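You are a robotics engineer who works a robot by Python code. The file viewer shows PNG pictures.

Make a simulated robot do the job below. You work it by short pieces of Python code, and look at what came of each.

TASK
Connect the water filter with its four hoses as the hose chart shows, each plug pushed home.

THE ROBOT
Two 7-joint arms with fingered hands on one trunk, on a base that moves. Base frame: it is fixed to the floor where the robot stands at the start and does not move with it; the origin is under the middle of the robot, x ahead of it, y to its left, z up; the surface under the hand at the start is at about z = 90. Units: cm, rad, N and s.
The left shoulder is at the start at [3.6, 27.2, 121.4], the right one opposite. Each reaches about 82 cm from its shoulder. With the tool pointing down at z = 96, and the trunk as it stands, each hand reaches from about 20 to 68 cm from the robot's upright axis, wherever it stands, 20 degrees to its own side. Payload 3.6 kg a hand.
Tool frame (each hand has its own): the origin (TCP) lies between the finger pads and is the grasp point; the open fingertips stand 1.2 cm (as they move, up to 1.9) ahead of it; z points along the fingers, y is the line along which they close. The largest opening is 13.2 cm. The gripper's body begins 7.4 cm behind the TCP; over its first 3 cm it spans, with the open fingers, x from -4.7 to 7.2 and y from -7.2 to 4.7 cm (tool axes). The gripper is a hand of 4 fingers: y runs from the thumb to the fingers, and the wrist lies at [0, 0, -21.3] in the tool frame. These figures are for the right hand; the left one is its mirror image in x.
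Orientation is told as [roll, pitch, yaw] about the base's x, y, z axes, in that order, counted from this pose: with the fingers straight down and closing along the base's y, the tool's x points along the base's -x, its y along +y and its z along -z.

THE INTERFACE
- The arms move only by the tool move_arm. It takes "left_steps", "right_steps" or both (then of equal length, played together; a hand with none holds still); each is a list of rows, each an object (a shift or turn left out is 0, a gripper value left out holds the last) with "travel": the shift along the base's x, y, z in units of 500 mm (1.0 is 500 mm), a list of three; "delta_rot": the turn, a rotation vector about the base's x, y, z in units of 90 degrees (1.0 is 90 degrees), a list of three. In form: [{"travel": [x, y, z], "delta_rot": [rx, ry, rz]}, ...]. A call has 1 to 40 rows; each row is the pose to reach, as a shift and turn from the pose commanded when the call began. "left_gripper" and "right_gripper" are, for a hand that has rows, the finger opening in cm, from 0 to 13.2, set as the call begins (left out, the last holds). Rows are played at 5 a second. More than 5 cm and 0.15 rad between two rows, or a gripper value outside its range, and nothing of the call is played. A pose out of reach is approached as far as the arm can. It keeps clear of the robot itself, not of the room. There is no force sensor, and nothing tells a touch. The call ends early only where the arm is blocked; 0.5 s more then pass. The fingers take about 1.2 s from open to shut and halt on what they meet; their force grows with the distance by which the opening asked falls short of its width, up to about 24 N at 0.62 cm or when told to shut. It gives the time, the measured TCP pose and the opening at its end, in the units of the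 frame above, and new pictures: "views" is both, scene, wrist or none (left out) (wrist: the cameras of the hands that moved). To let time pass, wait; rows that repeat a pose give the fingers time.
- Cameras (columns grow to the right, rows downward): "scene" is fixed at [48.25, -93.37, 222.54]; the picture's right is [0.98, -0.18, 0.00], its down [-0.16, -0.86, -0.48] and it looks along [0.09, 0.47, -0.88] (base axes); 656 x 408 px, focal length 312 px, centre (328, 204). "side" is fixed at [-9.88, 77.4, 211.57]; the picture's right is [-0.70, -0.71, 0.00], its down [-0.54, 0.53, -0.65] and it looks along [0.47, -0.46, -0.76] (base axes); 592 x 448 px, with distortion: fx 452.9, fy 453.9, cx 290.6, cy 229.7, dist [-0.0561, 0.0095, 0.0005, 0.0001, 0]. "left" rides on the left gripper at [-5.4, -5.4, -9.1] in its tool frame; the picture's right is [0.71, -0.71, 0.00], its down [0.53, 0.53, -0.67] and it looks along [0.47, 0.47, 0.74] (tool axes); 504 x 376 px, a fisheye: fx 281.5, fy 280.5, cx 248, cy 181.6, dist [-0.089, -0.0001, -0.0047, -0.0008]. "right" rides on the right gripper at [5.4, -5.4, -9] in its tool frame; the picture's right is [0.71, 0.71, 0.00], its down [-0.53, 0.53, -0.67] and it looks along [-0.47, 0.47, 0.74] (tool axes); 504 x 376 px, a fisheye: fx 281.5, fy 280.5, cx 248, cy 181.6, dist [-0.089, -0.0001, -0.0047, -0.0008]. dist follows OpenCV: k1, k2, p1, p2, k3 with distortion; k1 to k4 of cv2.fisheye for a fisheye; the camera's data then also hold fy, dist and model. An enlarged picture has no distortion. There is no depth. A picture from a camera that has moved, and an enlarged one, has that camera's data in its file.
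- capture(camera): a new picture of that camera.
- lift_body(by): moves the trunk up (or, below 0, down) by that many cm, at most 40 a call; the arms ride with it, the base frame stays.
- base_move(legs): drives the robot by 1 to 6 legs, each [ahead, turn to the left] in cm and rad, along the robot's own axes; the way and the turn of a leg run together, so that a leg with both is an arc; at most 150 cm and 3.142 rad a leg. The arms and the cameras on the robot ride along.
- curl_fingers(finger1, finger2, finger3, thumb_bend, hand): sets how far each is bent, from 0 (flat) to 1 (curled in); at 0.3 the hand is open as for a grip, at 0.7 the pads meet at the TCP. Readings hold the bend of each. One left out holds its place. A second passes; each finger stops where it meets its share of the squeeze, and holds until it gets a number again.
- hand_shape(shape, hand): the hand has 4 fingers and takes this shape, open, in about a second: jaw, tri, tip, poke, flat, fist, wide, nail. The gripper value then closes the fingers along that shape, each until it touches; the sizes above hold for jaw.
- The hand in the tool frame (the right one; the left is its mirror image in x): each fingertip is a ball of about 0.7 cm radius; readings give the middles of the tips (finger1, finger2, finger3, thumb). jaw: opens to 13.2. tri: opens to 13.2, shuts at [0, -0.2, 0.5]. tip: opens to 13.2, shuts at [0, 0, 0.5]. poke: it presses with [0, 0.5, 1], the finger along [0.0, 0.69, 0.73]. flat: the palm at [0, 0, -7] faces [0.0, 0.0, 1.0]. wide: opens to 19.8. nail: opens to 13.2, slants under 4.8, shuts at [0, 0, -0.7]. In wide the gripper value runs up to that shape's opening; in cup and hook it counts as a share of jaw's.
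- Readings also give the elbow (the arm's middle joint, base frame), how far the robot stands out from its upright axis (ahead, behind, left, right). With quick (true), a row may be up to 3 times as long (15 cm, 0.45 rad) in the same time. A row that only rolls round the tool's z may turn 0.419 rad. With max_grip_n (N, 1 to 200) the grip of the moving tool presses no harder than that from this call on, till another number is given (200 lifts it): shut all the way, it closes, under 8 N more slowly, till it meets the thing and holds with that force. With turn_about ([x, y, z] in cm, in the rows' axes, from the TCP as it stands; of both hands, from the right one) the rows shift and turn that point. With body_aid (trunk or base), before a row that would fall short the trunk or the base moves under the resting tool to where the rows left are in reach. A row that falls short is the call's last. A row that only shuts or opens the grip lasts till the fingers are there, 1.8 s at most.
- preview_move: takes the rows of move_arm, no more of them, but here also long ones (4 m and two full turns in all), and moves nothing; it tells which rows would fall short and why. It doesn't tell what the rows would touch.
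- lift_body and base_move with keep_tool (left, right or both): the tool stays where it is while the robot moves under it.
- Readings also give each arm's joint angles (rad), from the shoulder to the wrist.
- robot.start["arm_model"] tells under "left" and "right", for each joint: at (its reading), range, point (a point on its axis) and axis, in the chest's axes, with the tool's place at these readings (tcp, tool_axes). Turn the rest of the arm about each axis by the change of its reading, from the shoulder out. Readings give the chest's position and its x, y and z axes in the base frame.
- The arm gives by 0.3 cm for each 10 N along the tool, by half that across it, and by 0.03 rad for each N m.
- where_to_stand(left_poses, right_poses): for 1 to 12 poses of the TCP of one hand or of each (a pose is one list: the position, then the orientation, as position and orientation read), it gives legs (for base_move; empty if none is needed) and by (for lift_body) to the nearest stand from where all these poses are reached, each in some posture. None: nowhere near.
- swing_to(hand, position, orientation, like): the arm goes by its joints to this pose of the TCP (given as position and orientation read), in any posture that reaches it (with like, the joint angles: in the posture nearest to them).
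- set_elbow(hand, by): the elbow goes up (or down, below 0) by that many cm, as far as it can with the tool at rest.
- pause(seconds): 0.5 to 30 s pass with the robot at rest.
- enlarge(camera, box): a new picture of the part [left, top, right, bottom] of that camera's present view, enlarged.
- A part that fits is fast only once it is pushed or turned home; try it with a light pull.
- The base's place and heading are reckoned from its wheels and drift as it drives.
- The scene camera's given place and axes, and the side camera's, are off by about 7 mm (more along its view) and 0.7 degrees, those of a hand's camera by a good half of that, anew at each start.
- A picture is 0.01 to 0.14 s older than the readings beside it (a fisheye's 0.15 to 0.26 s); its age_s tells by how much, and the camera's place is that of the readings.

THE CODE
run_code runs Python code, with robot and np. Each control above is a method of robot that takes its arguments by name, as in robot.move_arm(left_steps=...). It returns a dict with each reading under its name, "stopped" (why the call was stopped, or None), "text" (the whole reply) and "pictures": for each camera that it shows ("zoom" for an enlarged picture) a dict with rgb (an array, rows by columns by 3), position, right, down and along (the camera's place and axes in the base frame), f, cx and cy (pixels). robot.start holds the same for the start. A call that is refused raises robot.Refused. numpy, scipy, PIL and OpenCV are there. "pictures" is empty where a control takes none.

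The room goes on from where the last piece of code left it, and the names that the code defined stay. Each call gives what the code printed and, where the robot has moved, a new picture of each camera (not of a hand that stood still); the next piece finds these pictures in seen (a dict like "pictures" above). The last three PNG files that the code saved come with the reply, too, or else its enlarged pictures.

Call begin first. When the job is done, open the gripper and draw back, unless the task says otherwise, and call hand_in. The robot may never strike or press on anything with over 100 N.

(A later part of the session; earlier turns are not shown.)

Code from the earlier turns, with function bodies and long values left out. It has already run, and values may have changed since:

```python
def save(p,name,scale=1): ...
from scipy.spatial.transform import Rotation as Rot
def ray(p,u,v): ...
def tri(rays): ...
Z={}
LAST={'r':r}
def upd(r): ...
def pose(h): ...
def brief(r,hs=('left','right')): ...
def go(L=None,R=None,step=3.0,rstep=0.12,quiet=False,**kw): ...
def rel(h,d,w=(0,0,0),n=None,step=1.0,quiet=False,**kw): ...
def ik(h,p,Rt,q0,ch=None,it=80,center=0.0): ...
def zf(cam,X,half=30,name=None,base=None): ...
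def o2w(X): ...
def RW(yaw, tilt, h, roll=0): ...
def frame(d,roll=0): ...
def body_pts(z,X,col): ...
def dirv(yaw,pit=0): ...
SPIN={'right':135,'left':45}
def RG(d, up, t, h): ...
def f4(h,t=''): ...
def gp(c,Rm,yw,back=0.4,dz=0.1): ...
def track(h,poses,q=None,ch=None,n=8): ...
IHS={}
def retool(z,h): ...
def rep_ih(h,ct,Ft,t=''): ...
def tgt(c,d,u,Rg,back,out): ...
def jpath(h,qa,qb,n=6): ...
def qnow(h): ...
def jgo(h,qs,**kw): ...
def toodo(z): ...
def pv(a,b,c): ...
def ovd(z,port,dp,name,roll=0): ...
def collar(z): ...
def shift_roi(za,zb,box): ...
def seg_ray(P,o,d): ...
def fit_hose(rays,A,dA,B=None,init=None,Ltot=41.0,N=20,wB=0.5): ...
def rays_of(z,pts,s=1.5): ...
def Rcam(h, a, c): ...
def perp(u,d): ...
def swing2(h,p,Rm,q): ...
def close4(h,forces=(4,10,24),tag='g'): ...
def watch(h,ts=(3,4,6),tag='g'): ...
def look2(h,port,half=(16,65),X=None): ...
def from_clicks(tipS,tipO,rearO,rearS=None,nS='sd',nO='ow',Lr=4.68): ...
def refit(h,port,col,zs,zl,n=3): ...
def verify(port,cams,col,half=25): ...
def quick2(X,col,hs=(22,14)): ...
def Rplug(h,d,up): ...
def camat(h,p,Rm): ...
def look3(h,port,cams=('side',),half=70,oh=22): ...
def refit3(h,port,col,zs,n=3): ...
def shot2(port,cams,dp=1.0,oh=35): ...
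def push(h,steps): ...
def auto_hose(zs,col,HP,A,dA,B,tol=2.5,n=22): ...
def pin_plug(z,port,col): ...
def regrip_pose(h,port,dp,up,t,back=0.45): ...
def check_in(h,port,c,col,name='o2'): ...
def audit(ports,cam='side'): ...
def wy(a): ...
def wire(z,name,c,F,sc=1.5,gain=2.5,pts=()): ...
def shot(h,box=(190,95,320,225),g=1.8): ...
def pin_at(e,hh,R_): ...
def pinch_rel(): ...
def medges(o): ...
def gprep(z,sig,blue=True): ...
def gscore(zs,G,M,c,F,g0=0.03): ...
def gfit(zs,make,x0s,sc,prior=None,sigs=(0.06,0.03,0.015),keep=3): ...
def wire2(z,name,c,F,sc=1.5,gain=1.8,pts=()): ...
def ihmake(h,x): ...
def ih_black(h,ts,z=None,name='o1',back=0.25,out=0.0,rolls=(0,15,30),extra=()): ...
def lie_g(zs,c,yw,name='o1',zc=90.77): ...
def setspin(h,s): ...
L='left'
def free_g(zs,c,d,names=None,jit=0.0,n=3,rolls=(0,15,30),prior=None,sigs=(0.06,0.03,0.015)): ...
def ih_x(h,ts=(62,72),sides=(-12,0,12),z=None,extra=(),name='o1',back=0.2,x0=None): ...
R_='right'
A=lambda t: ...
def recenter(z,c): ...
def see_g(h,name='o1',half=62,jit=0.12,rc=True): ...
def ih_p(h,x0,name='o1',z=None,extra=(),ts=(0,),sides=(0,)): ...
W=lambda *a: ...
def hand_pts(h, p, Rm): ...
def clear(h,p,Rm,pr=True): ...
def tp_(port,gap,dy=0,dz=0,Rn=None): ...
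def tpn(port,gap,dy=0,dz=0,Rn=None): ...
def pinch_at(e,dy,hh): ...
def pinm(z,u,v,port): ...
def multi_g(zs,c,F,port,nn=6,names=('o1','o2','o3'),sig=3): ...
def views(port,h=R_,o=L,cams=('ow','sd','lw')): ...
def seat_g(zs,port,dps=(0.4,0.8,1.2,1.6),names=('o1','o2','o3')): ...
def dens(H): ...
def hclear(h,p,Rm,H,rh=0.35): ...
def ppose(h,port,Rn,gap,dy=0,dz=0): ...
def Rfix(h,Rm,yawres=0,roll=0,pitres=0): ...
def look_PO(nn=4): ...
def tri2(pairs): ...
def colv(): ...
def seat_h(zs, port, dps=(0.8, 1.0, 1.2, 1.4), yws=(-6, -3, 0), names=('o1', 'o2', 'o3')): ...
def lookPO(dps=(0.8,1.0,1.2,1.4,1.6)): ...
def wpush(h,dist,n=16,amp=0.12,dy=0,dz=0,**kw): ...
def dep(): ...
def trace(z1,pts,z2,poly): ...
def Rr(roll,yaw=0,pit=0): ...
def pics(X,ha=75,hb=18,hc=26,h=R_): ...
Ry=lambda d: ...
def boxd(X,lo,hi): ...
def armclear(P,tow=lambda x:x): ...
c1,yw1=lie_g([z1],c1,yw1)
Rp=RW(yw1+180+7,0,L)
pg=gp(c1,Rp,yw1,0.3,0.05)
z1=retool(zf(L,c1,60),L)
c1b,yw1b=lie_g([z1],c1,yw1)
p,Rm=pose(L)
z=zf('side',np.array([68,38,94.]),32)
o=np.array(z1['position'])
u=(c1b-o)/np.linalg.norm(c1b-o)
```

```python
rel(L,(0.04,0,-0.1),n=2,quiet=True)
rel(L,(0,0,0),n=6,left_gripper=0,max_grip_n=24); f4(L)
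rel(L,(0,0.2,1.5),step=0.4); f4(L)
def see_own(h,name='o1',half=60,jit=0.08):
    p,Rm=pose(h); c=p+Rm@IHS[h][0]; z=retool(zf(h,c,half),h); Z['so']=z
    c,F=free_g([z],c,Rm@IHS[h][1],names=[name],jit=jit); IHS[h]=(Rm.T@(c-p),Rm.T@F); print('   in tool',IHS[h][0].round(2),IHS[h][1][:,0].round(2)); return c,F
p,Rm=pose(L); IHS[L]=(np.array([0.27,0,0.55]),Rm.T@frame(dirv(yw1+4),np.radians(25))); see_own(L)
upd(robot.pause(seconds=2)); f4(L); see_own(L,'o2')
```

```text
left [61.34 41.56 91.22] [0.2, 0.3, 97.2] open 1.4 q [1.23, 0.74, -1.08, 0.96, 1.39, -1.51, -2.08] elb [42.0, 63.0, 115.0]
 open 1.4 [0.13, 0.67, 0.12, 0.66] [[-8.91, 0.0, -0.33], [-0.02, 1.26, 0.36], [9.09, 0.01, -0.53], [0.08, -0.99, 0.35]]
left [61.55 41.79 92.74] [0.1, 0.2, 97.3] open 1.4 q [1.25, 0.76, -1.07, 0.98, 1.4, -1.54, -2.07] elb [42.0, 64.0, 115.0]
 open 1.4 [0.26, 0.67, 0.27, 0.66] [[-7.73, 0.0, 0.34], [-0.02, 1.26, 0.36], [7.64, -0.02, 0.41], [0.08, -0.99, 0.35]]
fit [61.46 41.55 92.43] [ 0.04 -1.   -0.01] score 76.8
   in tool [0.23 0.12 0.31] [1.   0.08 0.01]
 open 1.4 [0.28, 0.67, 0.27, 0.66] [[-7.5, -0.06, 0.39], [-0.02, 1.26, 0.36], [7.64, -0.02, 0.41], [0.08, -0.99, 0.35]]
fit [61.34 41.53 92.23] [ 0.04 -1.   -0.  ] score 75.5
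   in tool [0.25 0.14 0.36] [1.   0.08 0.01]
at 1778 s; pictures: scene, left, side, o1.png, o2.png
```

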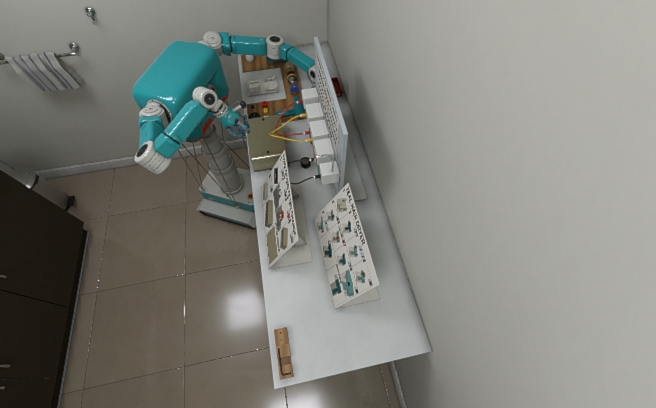

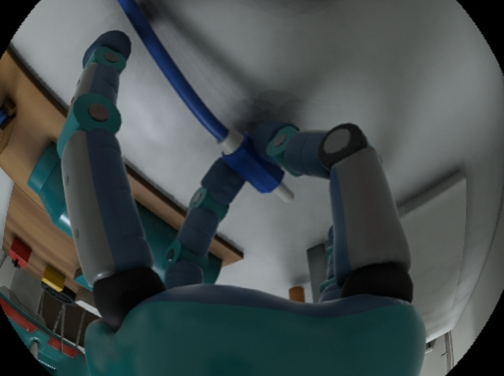

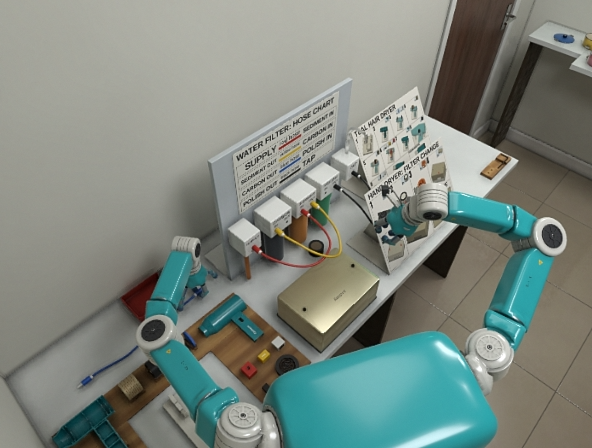

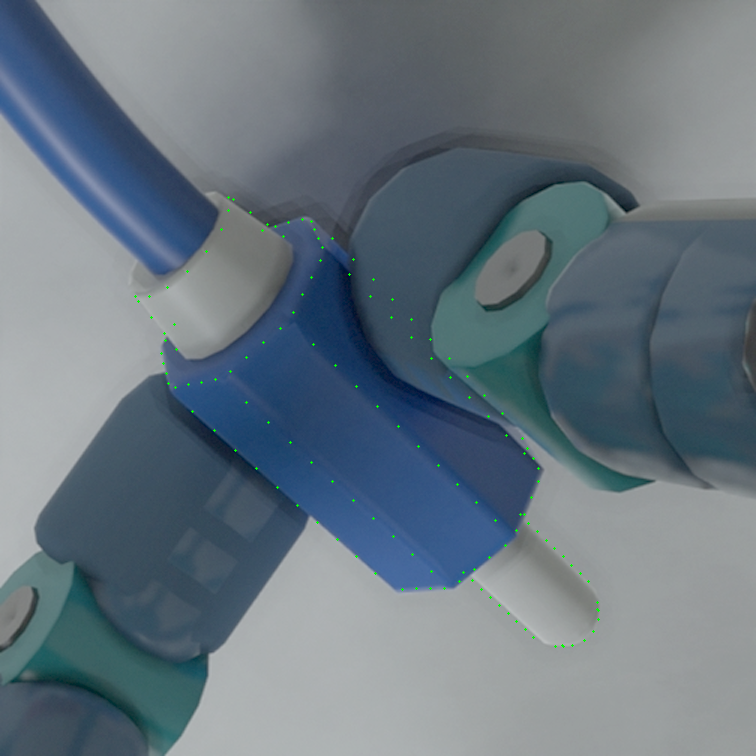

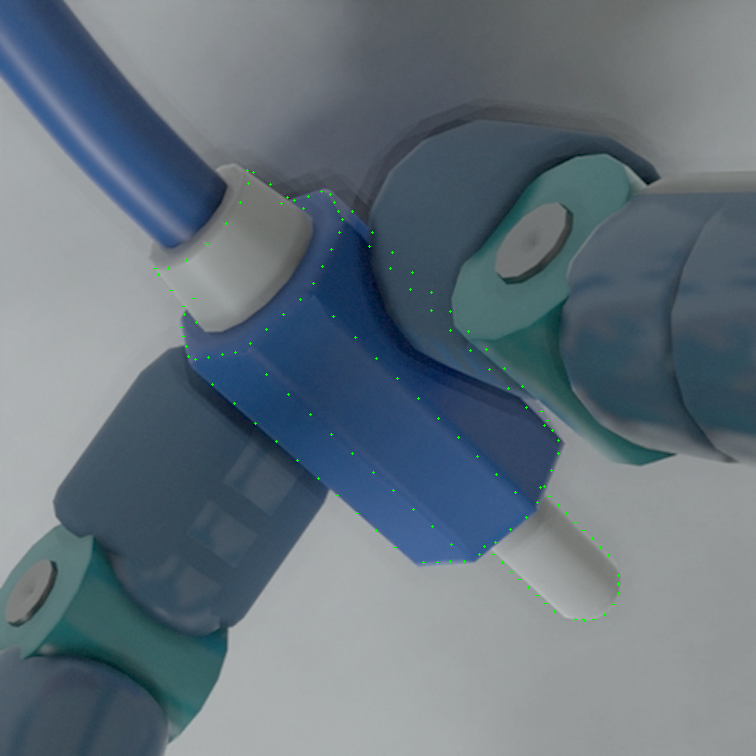

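```python
p,Rm=pose(L); R00=Rm.copy()
def Rt(t,yaw=0):
    ax=R00[:,1]*np.sign(np.cross(R00[:,1],R00[:,0])[2]); return Rot.from_euler('z',yaw,degrees=True).as_matrix()@Rot.from_rotvec(ax*np.radians(t)).as_matrix()@R00
print(Rt(60)[:,0].round(2),Rt(60)[:,2].round(2))
path=[(W(67.4,47,101),Rt(20)),(W(66.8,53,114),Rt(45)),(W(66.5,58,127),Rt(62,10)),(W(66,60,139),Rt(70,20))]
q=track(L,path)
```

```text
[ 0.07 -0.49  0.87] [ 0.11 -0.86 -0.5 ]
left [ 61.   45.6 101. ] [ 1.19  1.13 -1.    1.36  1.69 -1.33 -2.07] err 0.0 margin 0.47 elbow [ 41.  75. 119.] wrist [ 60.  53. 121.]
left [ 60.6  51.6 114. ] [ 1.    1.45 -0.67  1.47  2.1  -1.2  -2.28] err 0.0 margin 0.68 elbow [ 37.  84. 122.] wrist [ 59.  67. 129.]
left [ 60.4  56.6 127. ] [ 0.77  1.59 -0.24  1.49  2.24 -1.13 -2.17] err 0.0 margin 0.61 elbow [ 33.  88. 123.] wrist [ 55.  75. 137.]
left [ 59.9  58.6 139. ] [ 0.97  1.59 -0.11  1.44  2.04 -1.2  -1.87] err 0.0 margin 0.63 elbow [ 33.  87. 126.] wrist [ 51.  76. 146.]
at 1778 s; pictures: none, as the robot has not moved
```

```python
path=[(W(67.5,45.5,101),Rt(20,3)),(W(67.5,48.5,113),Rt(45,18)),(W(67.5,51,126),Rt(65,42)),(W(66,52,139),Rt(72,52))]
q=track(L,path)
go(L=path[0],step=1.2,rstep=0.06); go(L=path[1],step=1.2,rstep=0.06); f4(L); see_own(L)
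z=zf('side',np.array([66,62,98.]),80); save(z,'o2.png',1.5)
```

```text
left [ 61.1  44.1 101. ] [ 1.21  1.1  -1.01  1.35  1.66 -1.32 -1.99] err 0.0 margin 0.47 elbow [ 42.  74. 119.] wrist [ 60.  51. 121.]
left [ 61.2  47.1 113. ] [ 1.08  1.44 -0.81  1.68  1.78 -0.96 -1.72] err 0.0 margin 0.71 elbow [ 37.  83. 123.] wrist [ 55.  61. 128.]
left [ 61.2  49.6 126. ] [ 1.13  1.64 -0.7   1.95  1.31 -0.82 -0.94] err 0.0 margin 0.54 elbow [ 33.  87. 127.] wrist [ 47.  62. 135.]
left [ 59.7  50.6 139. ] [ 1.41  1.55 -0.62  1.88  1.2  -1.17 -0.82] err 0.0 margin 0.54 elbow [ 35.  84. 129.] wrist [ 42.  61. 145.]
left [ 61.    44.19 101.21] [-0.3, 20.2, 100.2] open 1.4 q [1.13, 1.06, -0.86, 1.36, 1.57, -1.4, -1.98] elb [41.0, 74.0, 117.0]
left [ 61.09  47.08 112.93] [0.6, 45.5, 115.8] open 1.41 q [0.94, 1.35, -0.57, 1.66, 1.68, -1.09, -1.71] elb [38.0, 82.0, 119.0]
 open 1.41 [0.28, 0.67, 0.27, 0.66] [[-7.5, -0.06, 0.39], [-0.02, 1.26, 0.36], [7.64, -0.02, 0.41], [0.08, -0.99, 0.35]]
fit [ 61.15  46.64 112.86] [ 0.24 -0.67  0.71] score 74.0
   in tool [0.24 0.13 0.35] [1.   0.08 0.01]
at 1782 s; pictures: scene, left, side, o1.png, o2.png
```

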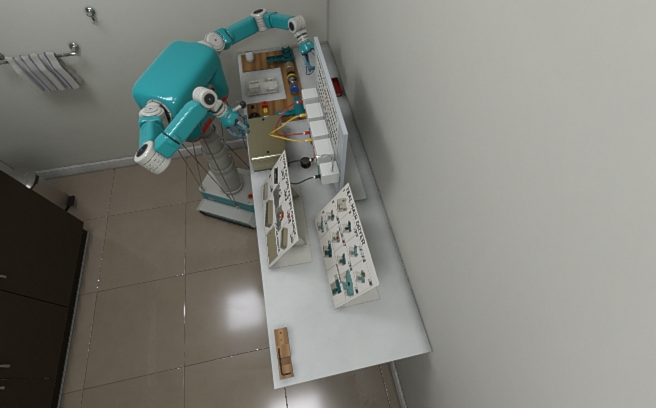

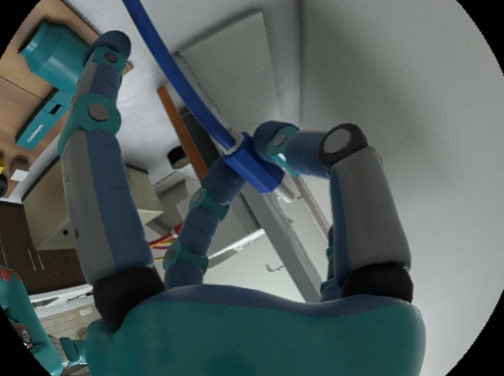

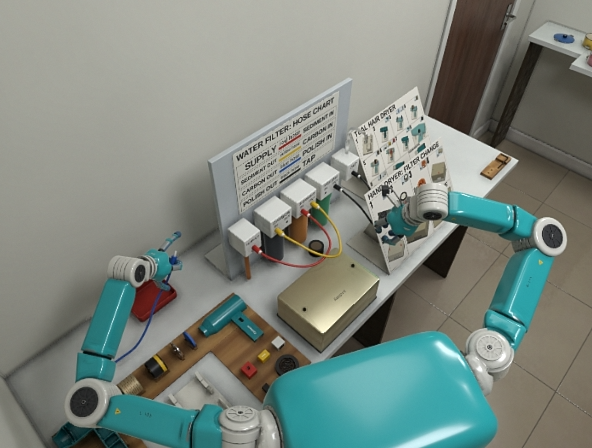

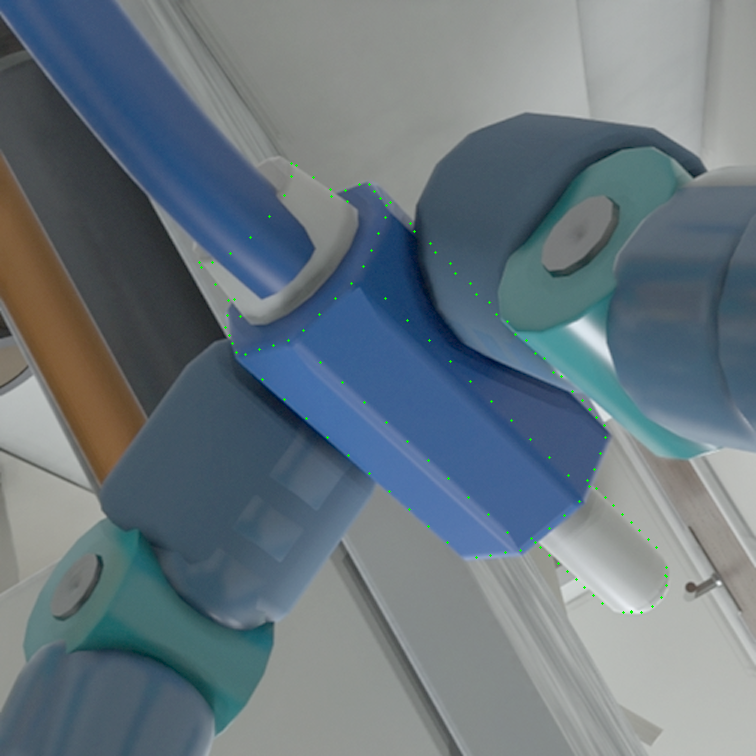

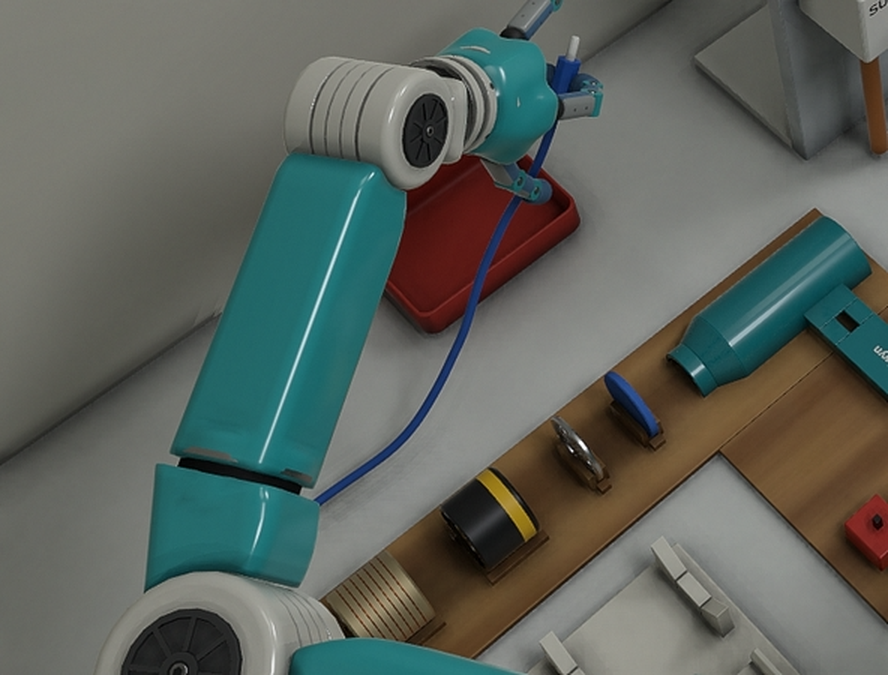

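```python
r=upd(robot.lift_body(by=12)); brief(r,[L]); print(r['chest position'],r['stopped'])
p,Rm=pose(L)
t=(W(67.3,48.5,129),Rt(62,30)); track(L,[t]); go(L=t,step=0.8,rstep=0.04); f4(L)
z=zf('side',np.array([66,56,104.]),80); save(z,'o2.png',1.5)
z=zf('scene',np.array([66,56,100.]),40); save(z,'o3.png',1.5)
```

```text
left [ 61.31  47.01 124.64] [0.7, 45.5, 115.7] open 1.41 q [0.83, 1.2, -0.34, 1.64, 1.53, -1.25, -1.71] elb [38.0, 81.0, 128.0]
[-5.79, 42.85, 130.9] None
left [ 61.   47.1 129. ] [ 0.66  1.3  -0.25  1.89  1.3  -0.92 -1.34] err 0.0 margin 0.61 elbow [ 35.  85. 127.] wrist [ 50.  62. 139.]
left [ 60.91  46.98 129.3 ] [0.0, 62.2, 127.7] open 1.41 q [0.65, 1.25, -0.2, 1.89, 1.28, -0.98, -1.34] elb [36.0, 84.0, 126.0]
 open 1.41 [0.28, 0.67, 0.27, 0.66] [[-7.5, -0.06, 0.39], [-0.02, 1.26, 0.36], [7.64, -0.02, 0.41], [0.08, -0.99, 0.35]]
at 1788 s; pictures: scene, right, left, side, o2.png, o3.png
```

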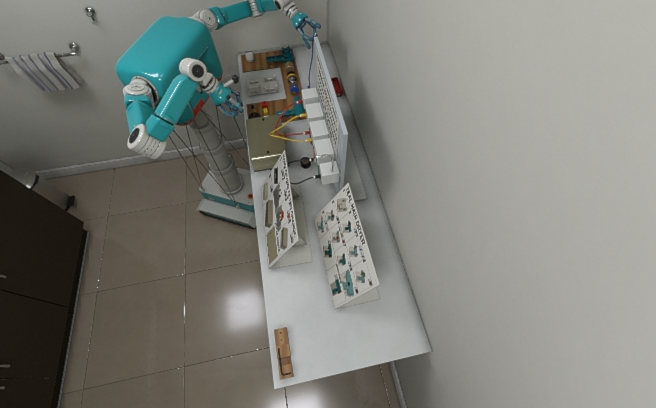

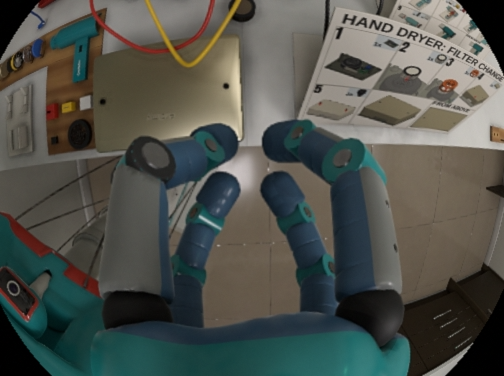

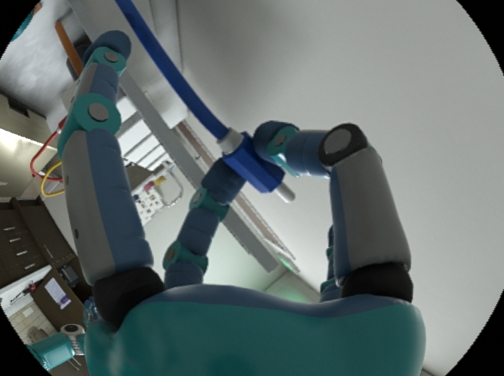

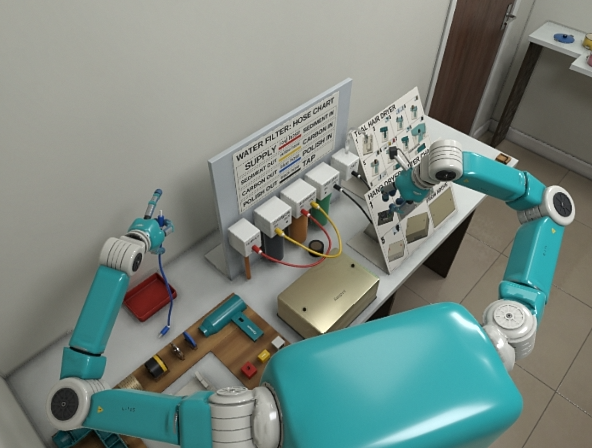

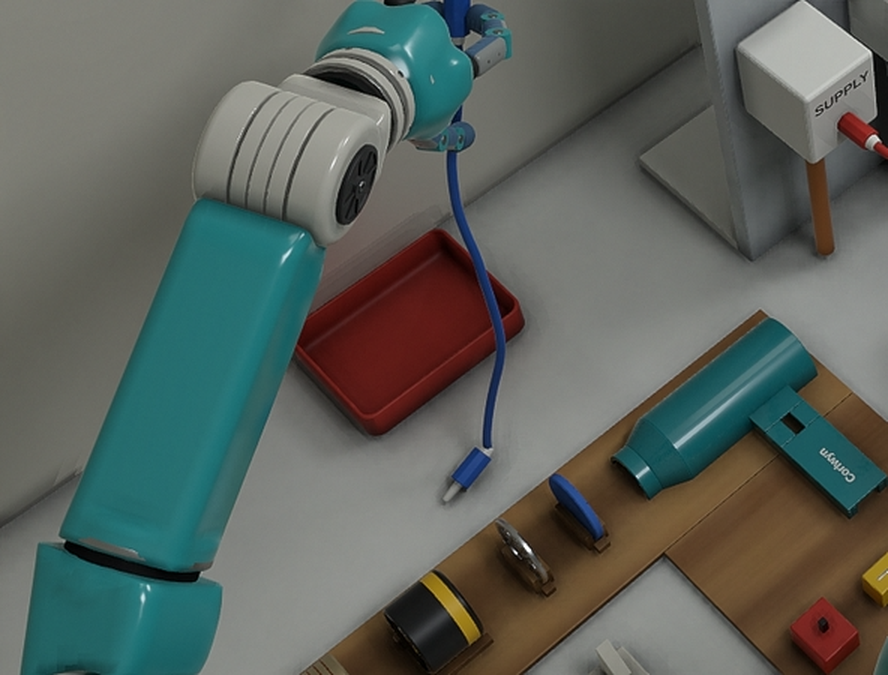

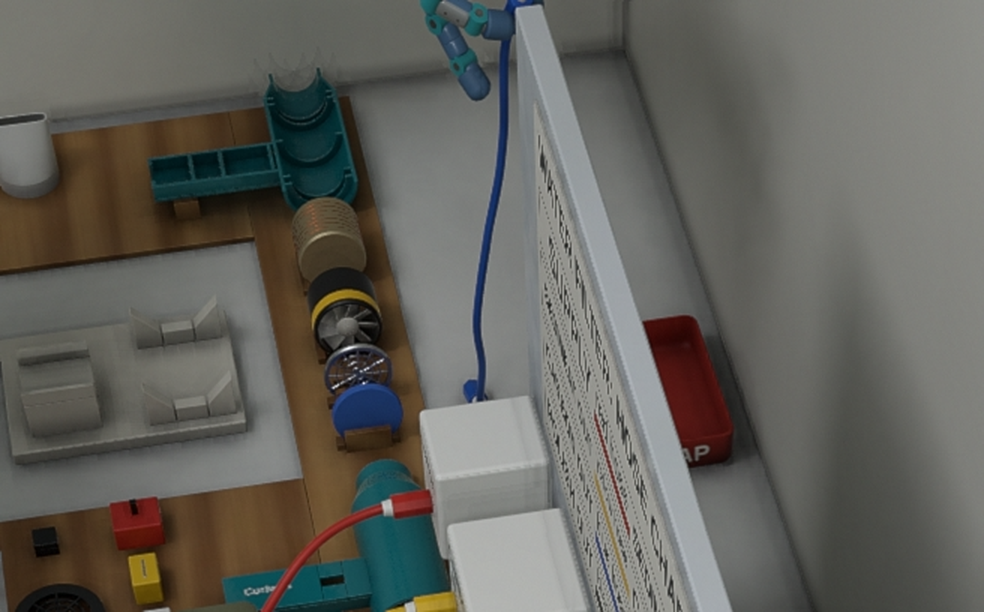

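```python
t1=(W(67.5,50.5,135),Rt(68,40)); t2=(W(67,50,146),Rt(75,48)); track(L,[t1,t2])
go(L=t1,step=0.3,rstep=0.03); go(L=t2,step=0.8,rstep=0.04); upd(robot.pause(seconds=2)); f4(L); see_own(L)
za=zf('side',np.array([66,52,108.]),70); save(za,'o2.png',1.5)
zb=zf('scene',np.array([66,52,108.]),40); save(zb,'o3.png',1.5)
```

```text
left [ 61.2  49.1 135. ] [ 0.68  1.33 -0.16  1.97  1.12 -0.99 -1.07] err 0.0 margin 0.52 elbow [ 35.  85. 129.] wrist [ 47.  62. 143.]
left [ 60.7  48.6 146. ] [ 1.01  1.35 -0.26  1.94  1.   -1.17 -0.89] err 0.0 margin 0.52 elbow [ 37.  82. 134.] wrist [ 44.  60. 151.]
left [ 61.24  49.18 134.92] [-0.5, 68.4, 136.7] open 1.41 q [0.67, 1.31, -0.13, 1.97, 1.11, -1.01, -1.09] elb [35.0, 85.0, 128.0]
left [ 60.67  48.74 145.96] [1.2, 74.9, 146.3] open 1.41 q [1.0, 1.31, -0.2, 1.94, 1.0, -1.22, -0.92] elb [38.0, 82.0, 133.0]
 open 1.41 [0.28, 0.67, 0.27, 0.66] [[-7.5, -0.06, 0.39], [-0.02, 1.26, 0.36], [7.64, -0.02, 0.41], [0.08, -0.99, 0.35]]
fit [ 60.94  48.48 146.07] [ 0.17 -0.18  0.97] score 85.4
   in tool [0.22 0.1  0.33] [ 1.    0.06 -0.02]
at 1797 s; pictures: scene, left, side, o1.png, o2.png, o3.png
```

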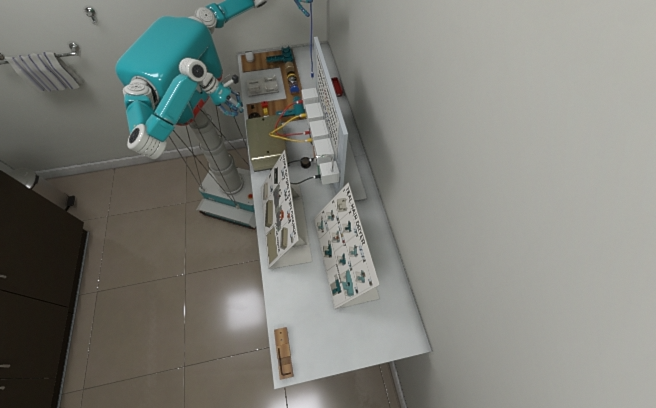

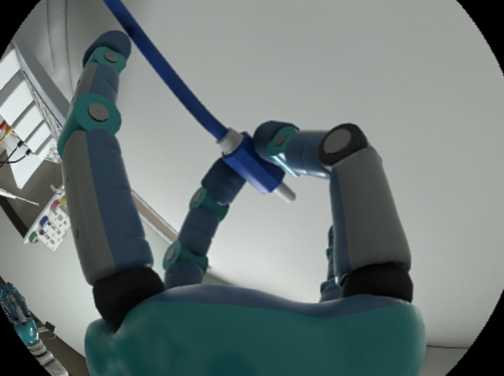

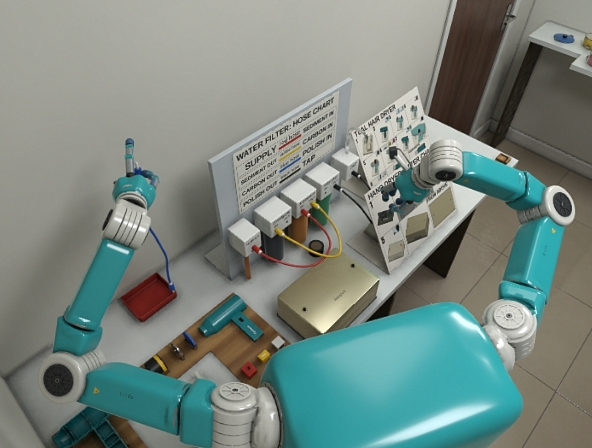

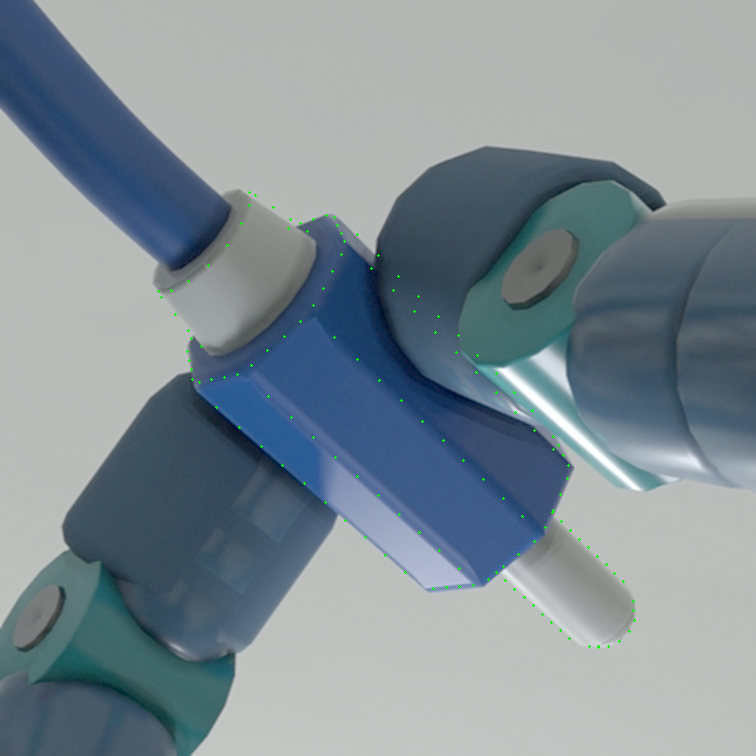

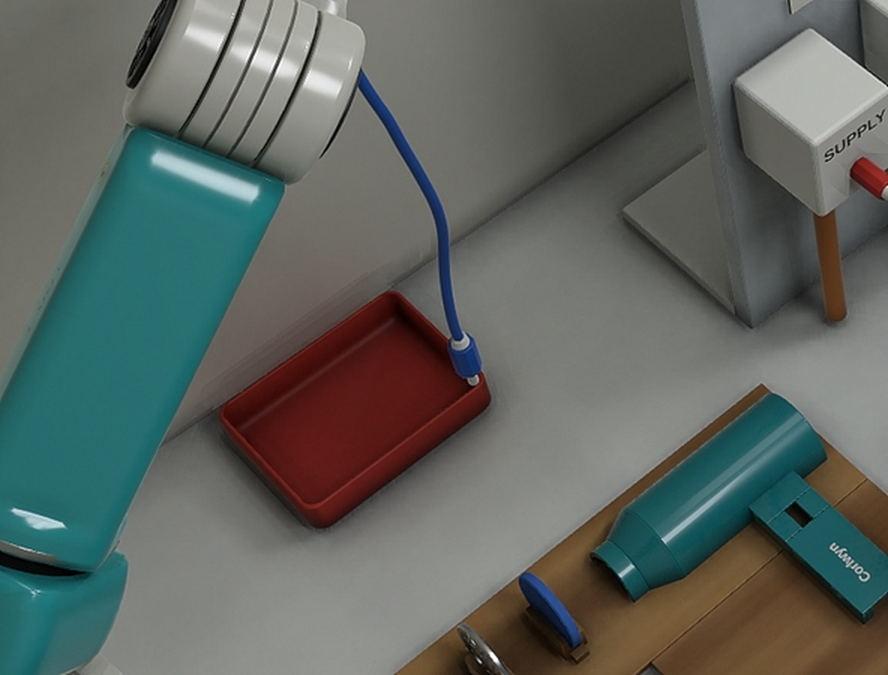

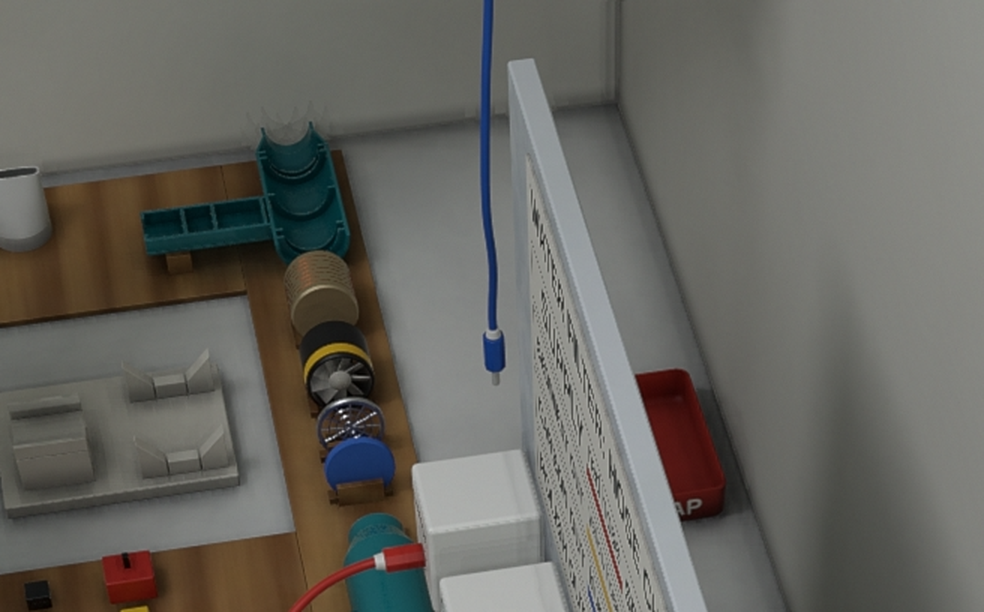

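```python
X,_=tri([ray(za,465/1.5,358/1.5),ray(zb,494/1.5,352/1.5)]); print('hanging plug',X.round(1),_, 'holder',o2w(pose(L)[0]).round(1))
r=upd(robot.set_elbow(hand=L,by=-8)); brief(r,[L])
tL=(W(50,46,151),Rt(78,42)); track(L,[tL])
Hc=W(49,46,110); print(qnow(R_))
for spin in (135,45,-45,-135):
  for uy in (-150,-120):
    SPIN[R_]=spin; Rg=RG([0,0,-1],dirv(uy),46,R_); 
    q,err,mar,P=ik(R_,Hc,Rg,qnow(R_),center=0.3); print(spin,uy,q.round(2),'err %.1f mar %.2f'%(err,mar),P[3].round(),'cam',(Rg@np.array([.707,-.707,0])).round(2))
SPIN[R_]=135
```

```text
hanging plug [ 66.   51.3 105. ] [0.317890893351159, 0.3178908933511346] holder [ 67.   50.2 145.9]
left [ 60.69  48.66 145.98] [0.7, 75.1, 145.6] open 1.42 q [0.99, 0.84, 0.17, 1.94, 0.74, -1.59, -1.24] elb [41.0, 71.0, 125.0]
left [ 43.6  45.  151. ] [ 1.29  1.26 -0.16  2.32  1.11 -1.6  -0.6 ] err 0.0 margin 0.17 elbow [ 39.  78. 137.] wrist [ 28.  59. 155.]
[ 1.45  1.18 -0.71  2.05 -1.52  1.65 -0.05]
135 -150 [ 1.16 -0.16 -0.98  1.34 -2.53  1.18  2.85] err 0.0 mar 0.14 [ 13.  15. 119.] cam [-0.62 -0.36 -0.69]
135 -120 [ 1.58  0.04 -1.43  1.15 -1.41  0.65  2.12] err 0.0 mar 0.42 [ 15.  12. 130.] cam [-0.36 -0.62 -0.69]
45 -150 [ 1.73  0.02 -1.58  1.36 -2.11  0.7  -1.34] err 0.0 mar 0.40 [ 16.  14. 134.] cam [-0.5   0.87 -0.  ]
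45 -120 [ 1.54  0.04 -1.38  1.15 -1.47  0.69 -2.58] err 0.0 mar 0.40 [ 15.  12. 129.] cam [-0.87  0.5  -0.  ]
-45 -150 [ 1.72  0.02 -1.57  1.36 -2.11  0.71  0.23] err 0.0 mar 0.40 [ 16.  14. 134.] cam [0.62 0.36 0.69]
-45 -120 [ 1.58  0.04 -1.43  1.15 -1.41  0.65 -1.02] err 0.0 mar 0.42 [ 15.  12. 130.] cam [0.36 0.62 0.69]
-135 -150 [ 1.69  0.02 -1.54  1.36 -2.13  0.73  1.78] err 0.0 mar 0.40 [ 16.  14. 133.] cam [ 0.5  -0.87  0.  ]
-135 -120 [ 1.57  0.04 -1.42  1.15 -1.43  0.66  0.55] err 0.0 mar 0.42 [ 15.  12. 130.] cam [ 0.87 -0.5   0.  ]
at 1799 s; pictures: scene, side
```

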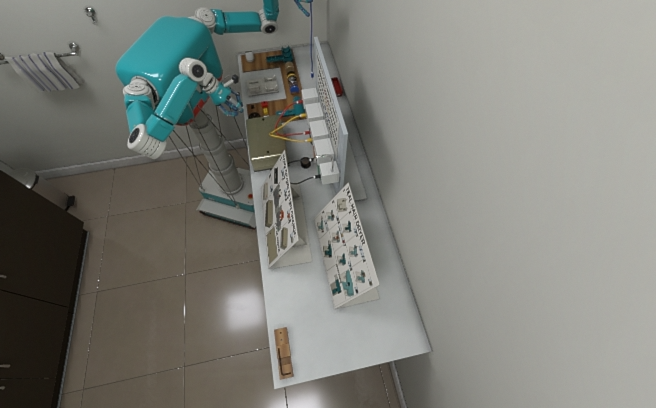

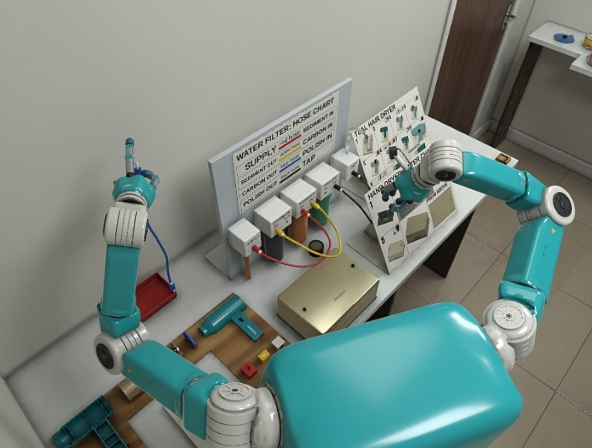

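```python
def smooth(h,p1,R1,n=30,**kw):
    p0,Rc=pose(h); d=np.array(p1)-p0; w=Rot.from_matrix(R1@Rc.T).as_rotvec(); rows=[]
    for k in range(1,n+1):
        t=k/n; s=t-np.sin(2*np.pi*t)/(2*np.pi); rows.append({'travel':(d*s/50).tolist(),'delta_rot':(w*s/(np.pi/2)).tolist()})
    r=upd(robot.move_arm(**{h+'_steps':rows},**kw)); brief(r,[h]); return r
smooth(L,W(51,46,151),Rt(78,42),n=25)
Hc=W(50,47,110); Rg=RG([0,0,-1],dirv(-125),46,R_); pre=Hc-9*Rg[:,2]
q,err,mar,P=ik(R_,pre,Rg,[1.58,0.04,-1.43,1.15,-1.41,0.65,2.12],center=0.3); print(q,err,mar); jpath(R_,qnow(R_),q)
```

```text
left [ 44.49  44.86 150.94] [0.2, 78.1, 140.0] open 1.4 q [1.26, 1.11, -0.07, 2.3, 1.03, -1.72, -0.69] elb [41.0, 75.0, 136.0]
[ 1.78  0.28 -1.55  1.46 -1.38  0.55  2.41] 8.925572481776863e-14 0.5730869484254404
    [ 22.5   3.1 132.9] z [ 0.47 -0.04 -0.88] cam [ 0.88 -0.01  0.47] wrist [ 12.   4. 152.] elb [ -7. -13. 139.]
    [ 27.6   9.5 130.8] z [ 0.47  0.15 -0.87] cam [ 0.84 -0.38  0.39] wrist [ 18.   6. 149.] elb [ -3. -11. 139.]
    [ 31.7  16.3 128.5] z [ 0.44  0.3  -0.85] cam [ 0.73 -0.67  0.15] wrist [ 22.  10. 146.] elb [  2.  -9. 138.]
    [ 34.9  23.1 125.9] z [ 0.42  0.41 -0.81] cam [ 0.52 -0.84 -0.16] wrist [ 26.  14. 143.] elb [  6.  -6. 138.]
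    [ 37.3  29.6 123. ] z [ 0.4   0.49 -0.78] cam [ 0.22 -0.87 -0.43] wrist [ 29.  19. 140.] elb [  9.  -2. 138.]
    [ 38.9  35.6 119.8] z [ 0.39  0.54 -0.75] cam [-0.11 -0.78 -0.62] wrist [ 31.  24. 136.] elb [ 12.   2. 139.]
    [ 40.   40.9 116.5] z [ 0.4   0.57 -0.72] cam [-0.41 -0.59 -0.69] wrist [ 32.  29. 132.] elb [ 14.   7. 138.]
at 1804 s; pictures: scene, left, side
```

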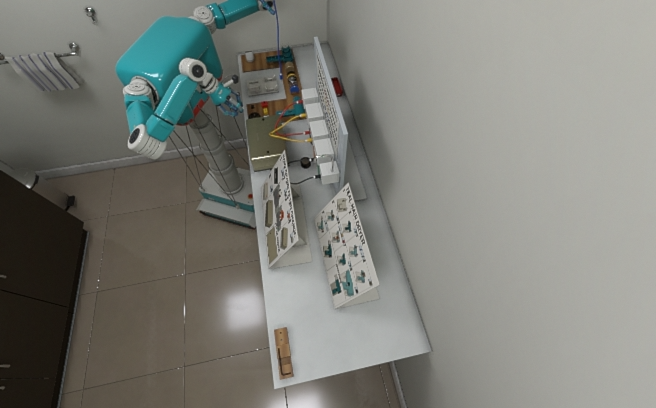

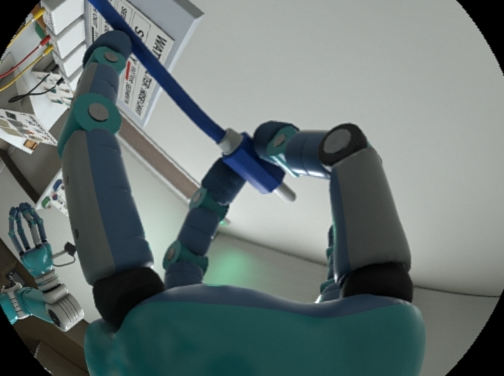

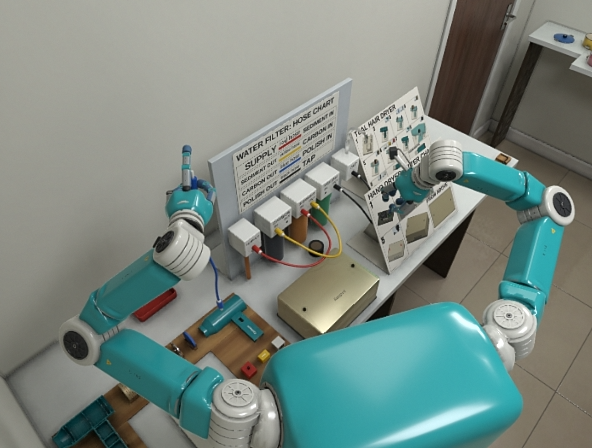

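```python
pre=Hc-10.5*Rg[:,2]+[0,0,-1]; q,err,mar,P=ik(R_,pre,Rg,q,center=0.3)
jgo(R_,[q],right_gripper=4.4); go(R=(pre,Rg)); upd(robot.pause(seconds=2))
za=toodo(zf('side',o2w(Hc),16)); zb=toodo(zf('scene',o2w(Hc),12))
def blob(z,X,col='blue'):
    pts,s=body_pts(z,X,col); return ray(z,*pts.mean(0))
Xh,res=tri([blob(za,Hc),blob(zb,Hc)]); print(Xh,res)
zc=retool(zf(R_,Xh,45),R_)
for z,nm in ((zc,'o1'),(za,'o2'),(zb,'o3')): wire2(z,nm,Xh,frame([0,0,-1]))
```

```text
26 rows
right [ 39.64  40.03 116.46] [34.1, -29.5, 0.9] open 4.39 q [1.33, 0.16, -0.98, 1.49, -1.89, 1.09, 2.37] elb [13.0, 6.0, 125.0]
right [ 39.35  40.01 116.69] [34.1, -29.3, 0.7] open 4.39 q [1.33, 0.16, -0.98, 1.5, -1.89, 1.09, 2.37] elb [13.0, 6.0, 125.0]
[ 44.12  45.77 109.68] [0.15479404885341258, 0.15479404885343037]
at 1814 s; pictures: scene, right, side, o1.png, o2.png, o3.png
```

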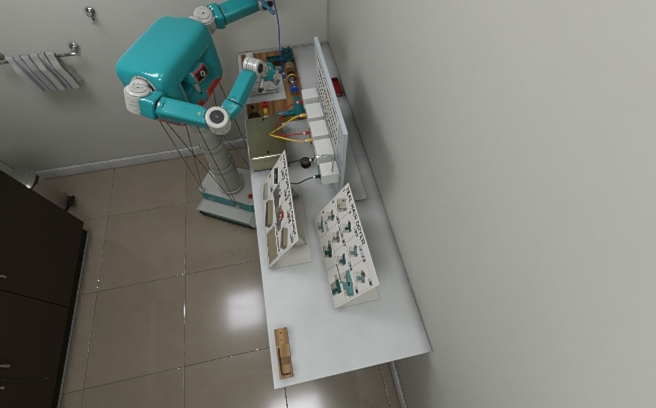

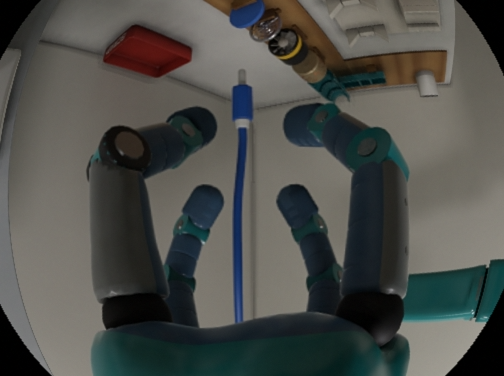

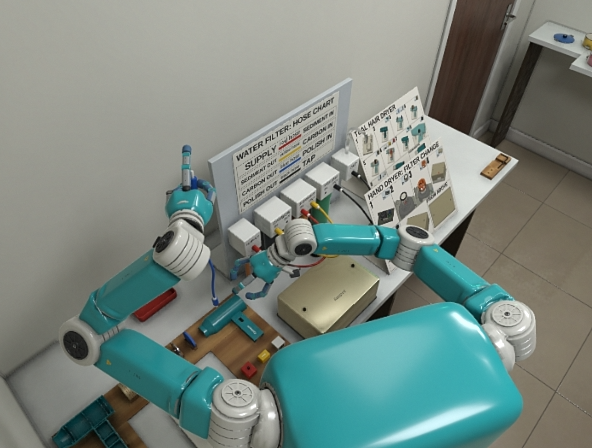

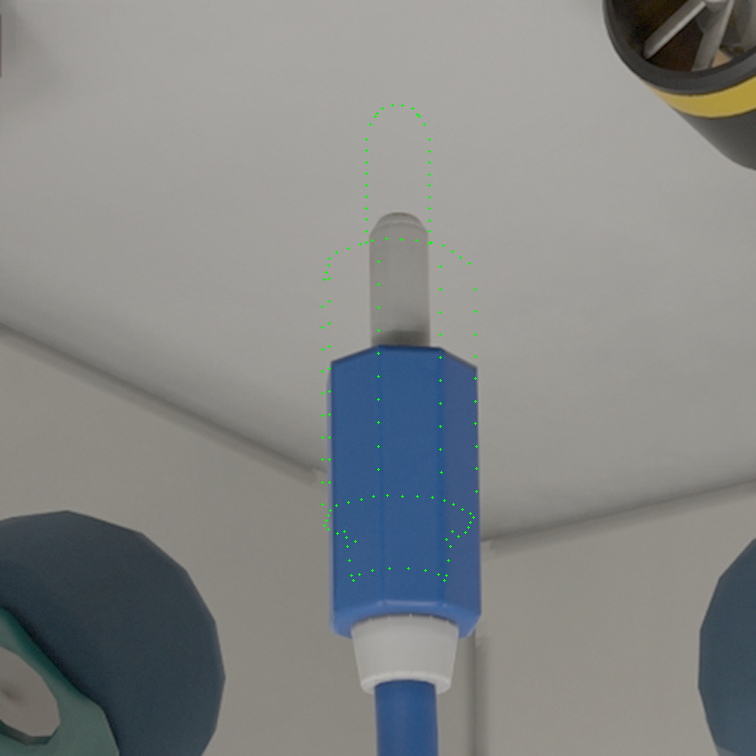

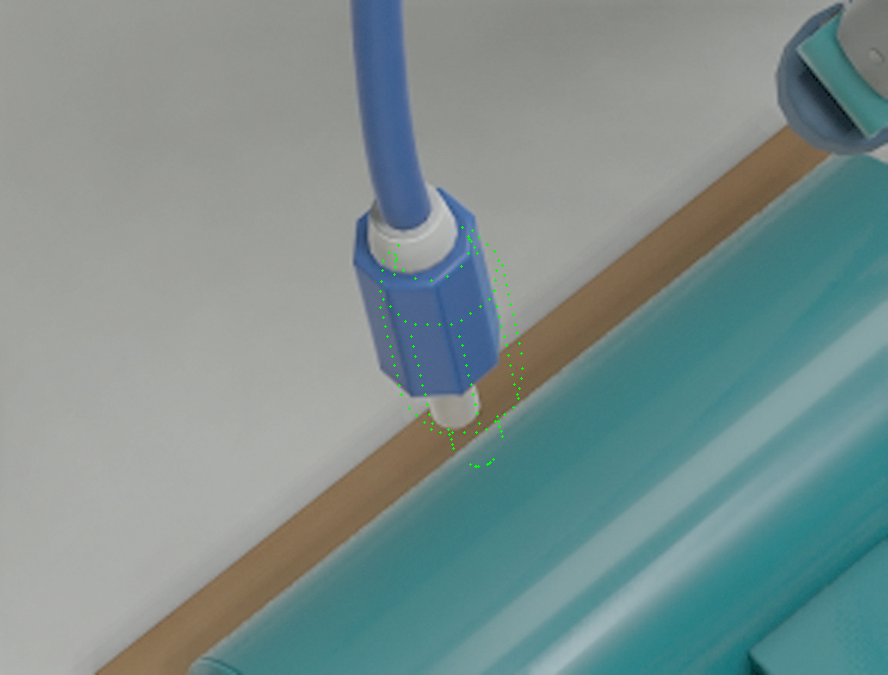

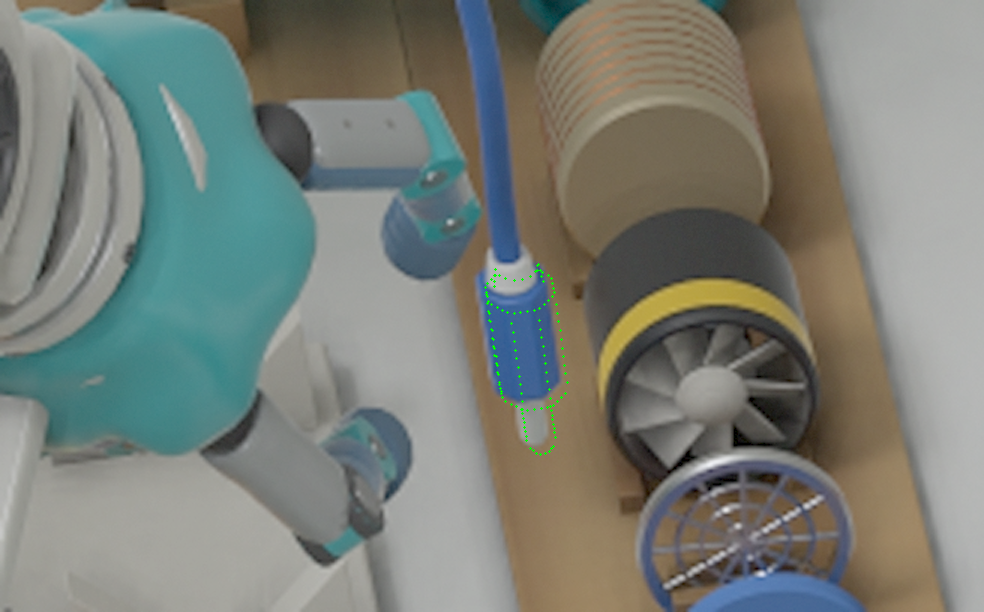

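```python
def see_hang(h,c,F,half=50,name='o1',col='blue'):
    z=retool(zf(h,c,half),h); Z['sh']=z; o,d=blob(z,c,col); c=o+d*np.linalg.norm(c-o)
    c,F=free_g([z],c,F,names=[name],jit=0.15,n=3); p,Rm=pose(h); IHS[h]=(Rm.T@(c-p),Rm.T@F); return c,F
o,d=ray(zc,405/1.5,490/1.5); c=o+d*np.linalg.norm(Xh-o); F=frame([0,0,-1])
c,F=free_g([zc],c,F,jit=0.15)
for i in range(2):
    upd(robot.pause(seconds=0.8)); c,F=see_hang(R_,c,F)
d=F[:,0]; u=perp(dirv(-125),d); Rg=RG(d,u,46,R_); pg=tgt(c,d,u,Rg,0.35,0.15)
go(R=(pg-3.0*Rg[:,2]+0.8*u,Rg),step=1.0); c,F=see_hang(R_,c,F,half=60); rep_ih(R_,*IHS[R_])
```

```text
fit [ 44.25  46.02 110.62] [ 0.01 -0.   -1.  ] score 89.6
fit [ 44.15  45.87 110.69] [ 0.03  0.01 -1.  ] score 92.0
fit [ 44.16  45.88 110.68] [ 0.03  0.01 -1.  ] score 84.1
right [ 42.15  43.1  113.35] [35.4, -30.5, 0.2] open 4.39 q [1.32, 0.04, -1.02, 1.31, -1.93, 0.99, 2.29] elb [14.0, 10.0, 124.0]
fit [ 44.75  46.5  110.17] [-0.03 -0.05 -1.  ] score 87.4
right  tilt 41.4 side -0.1 | back 2.61 out 4.07 lat -0.16 | roll 28 tip [ 0.91 -1.14  7.2 ]
at 1817 s; pictures: scene, right, side, o1.png
```

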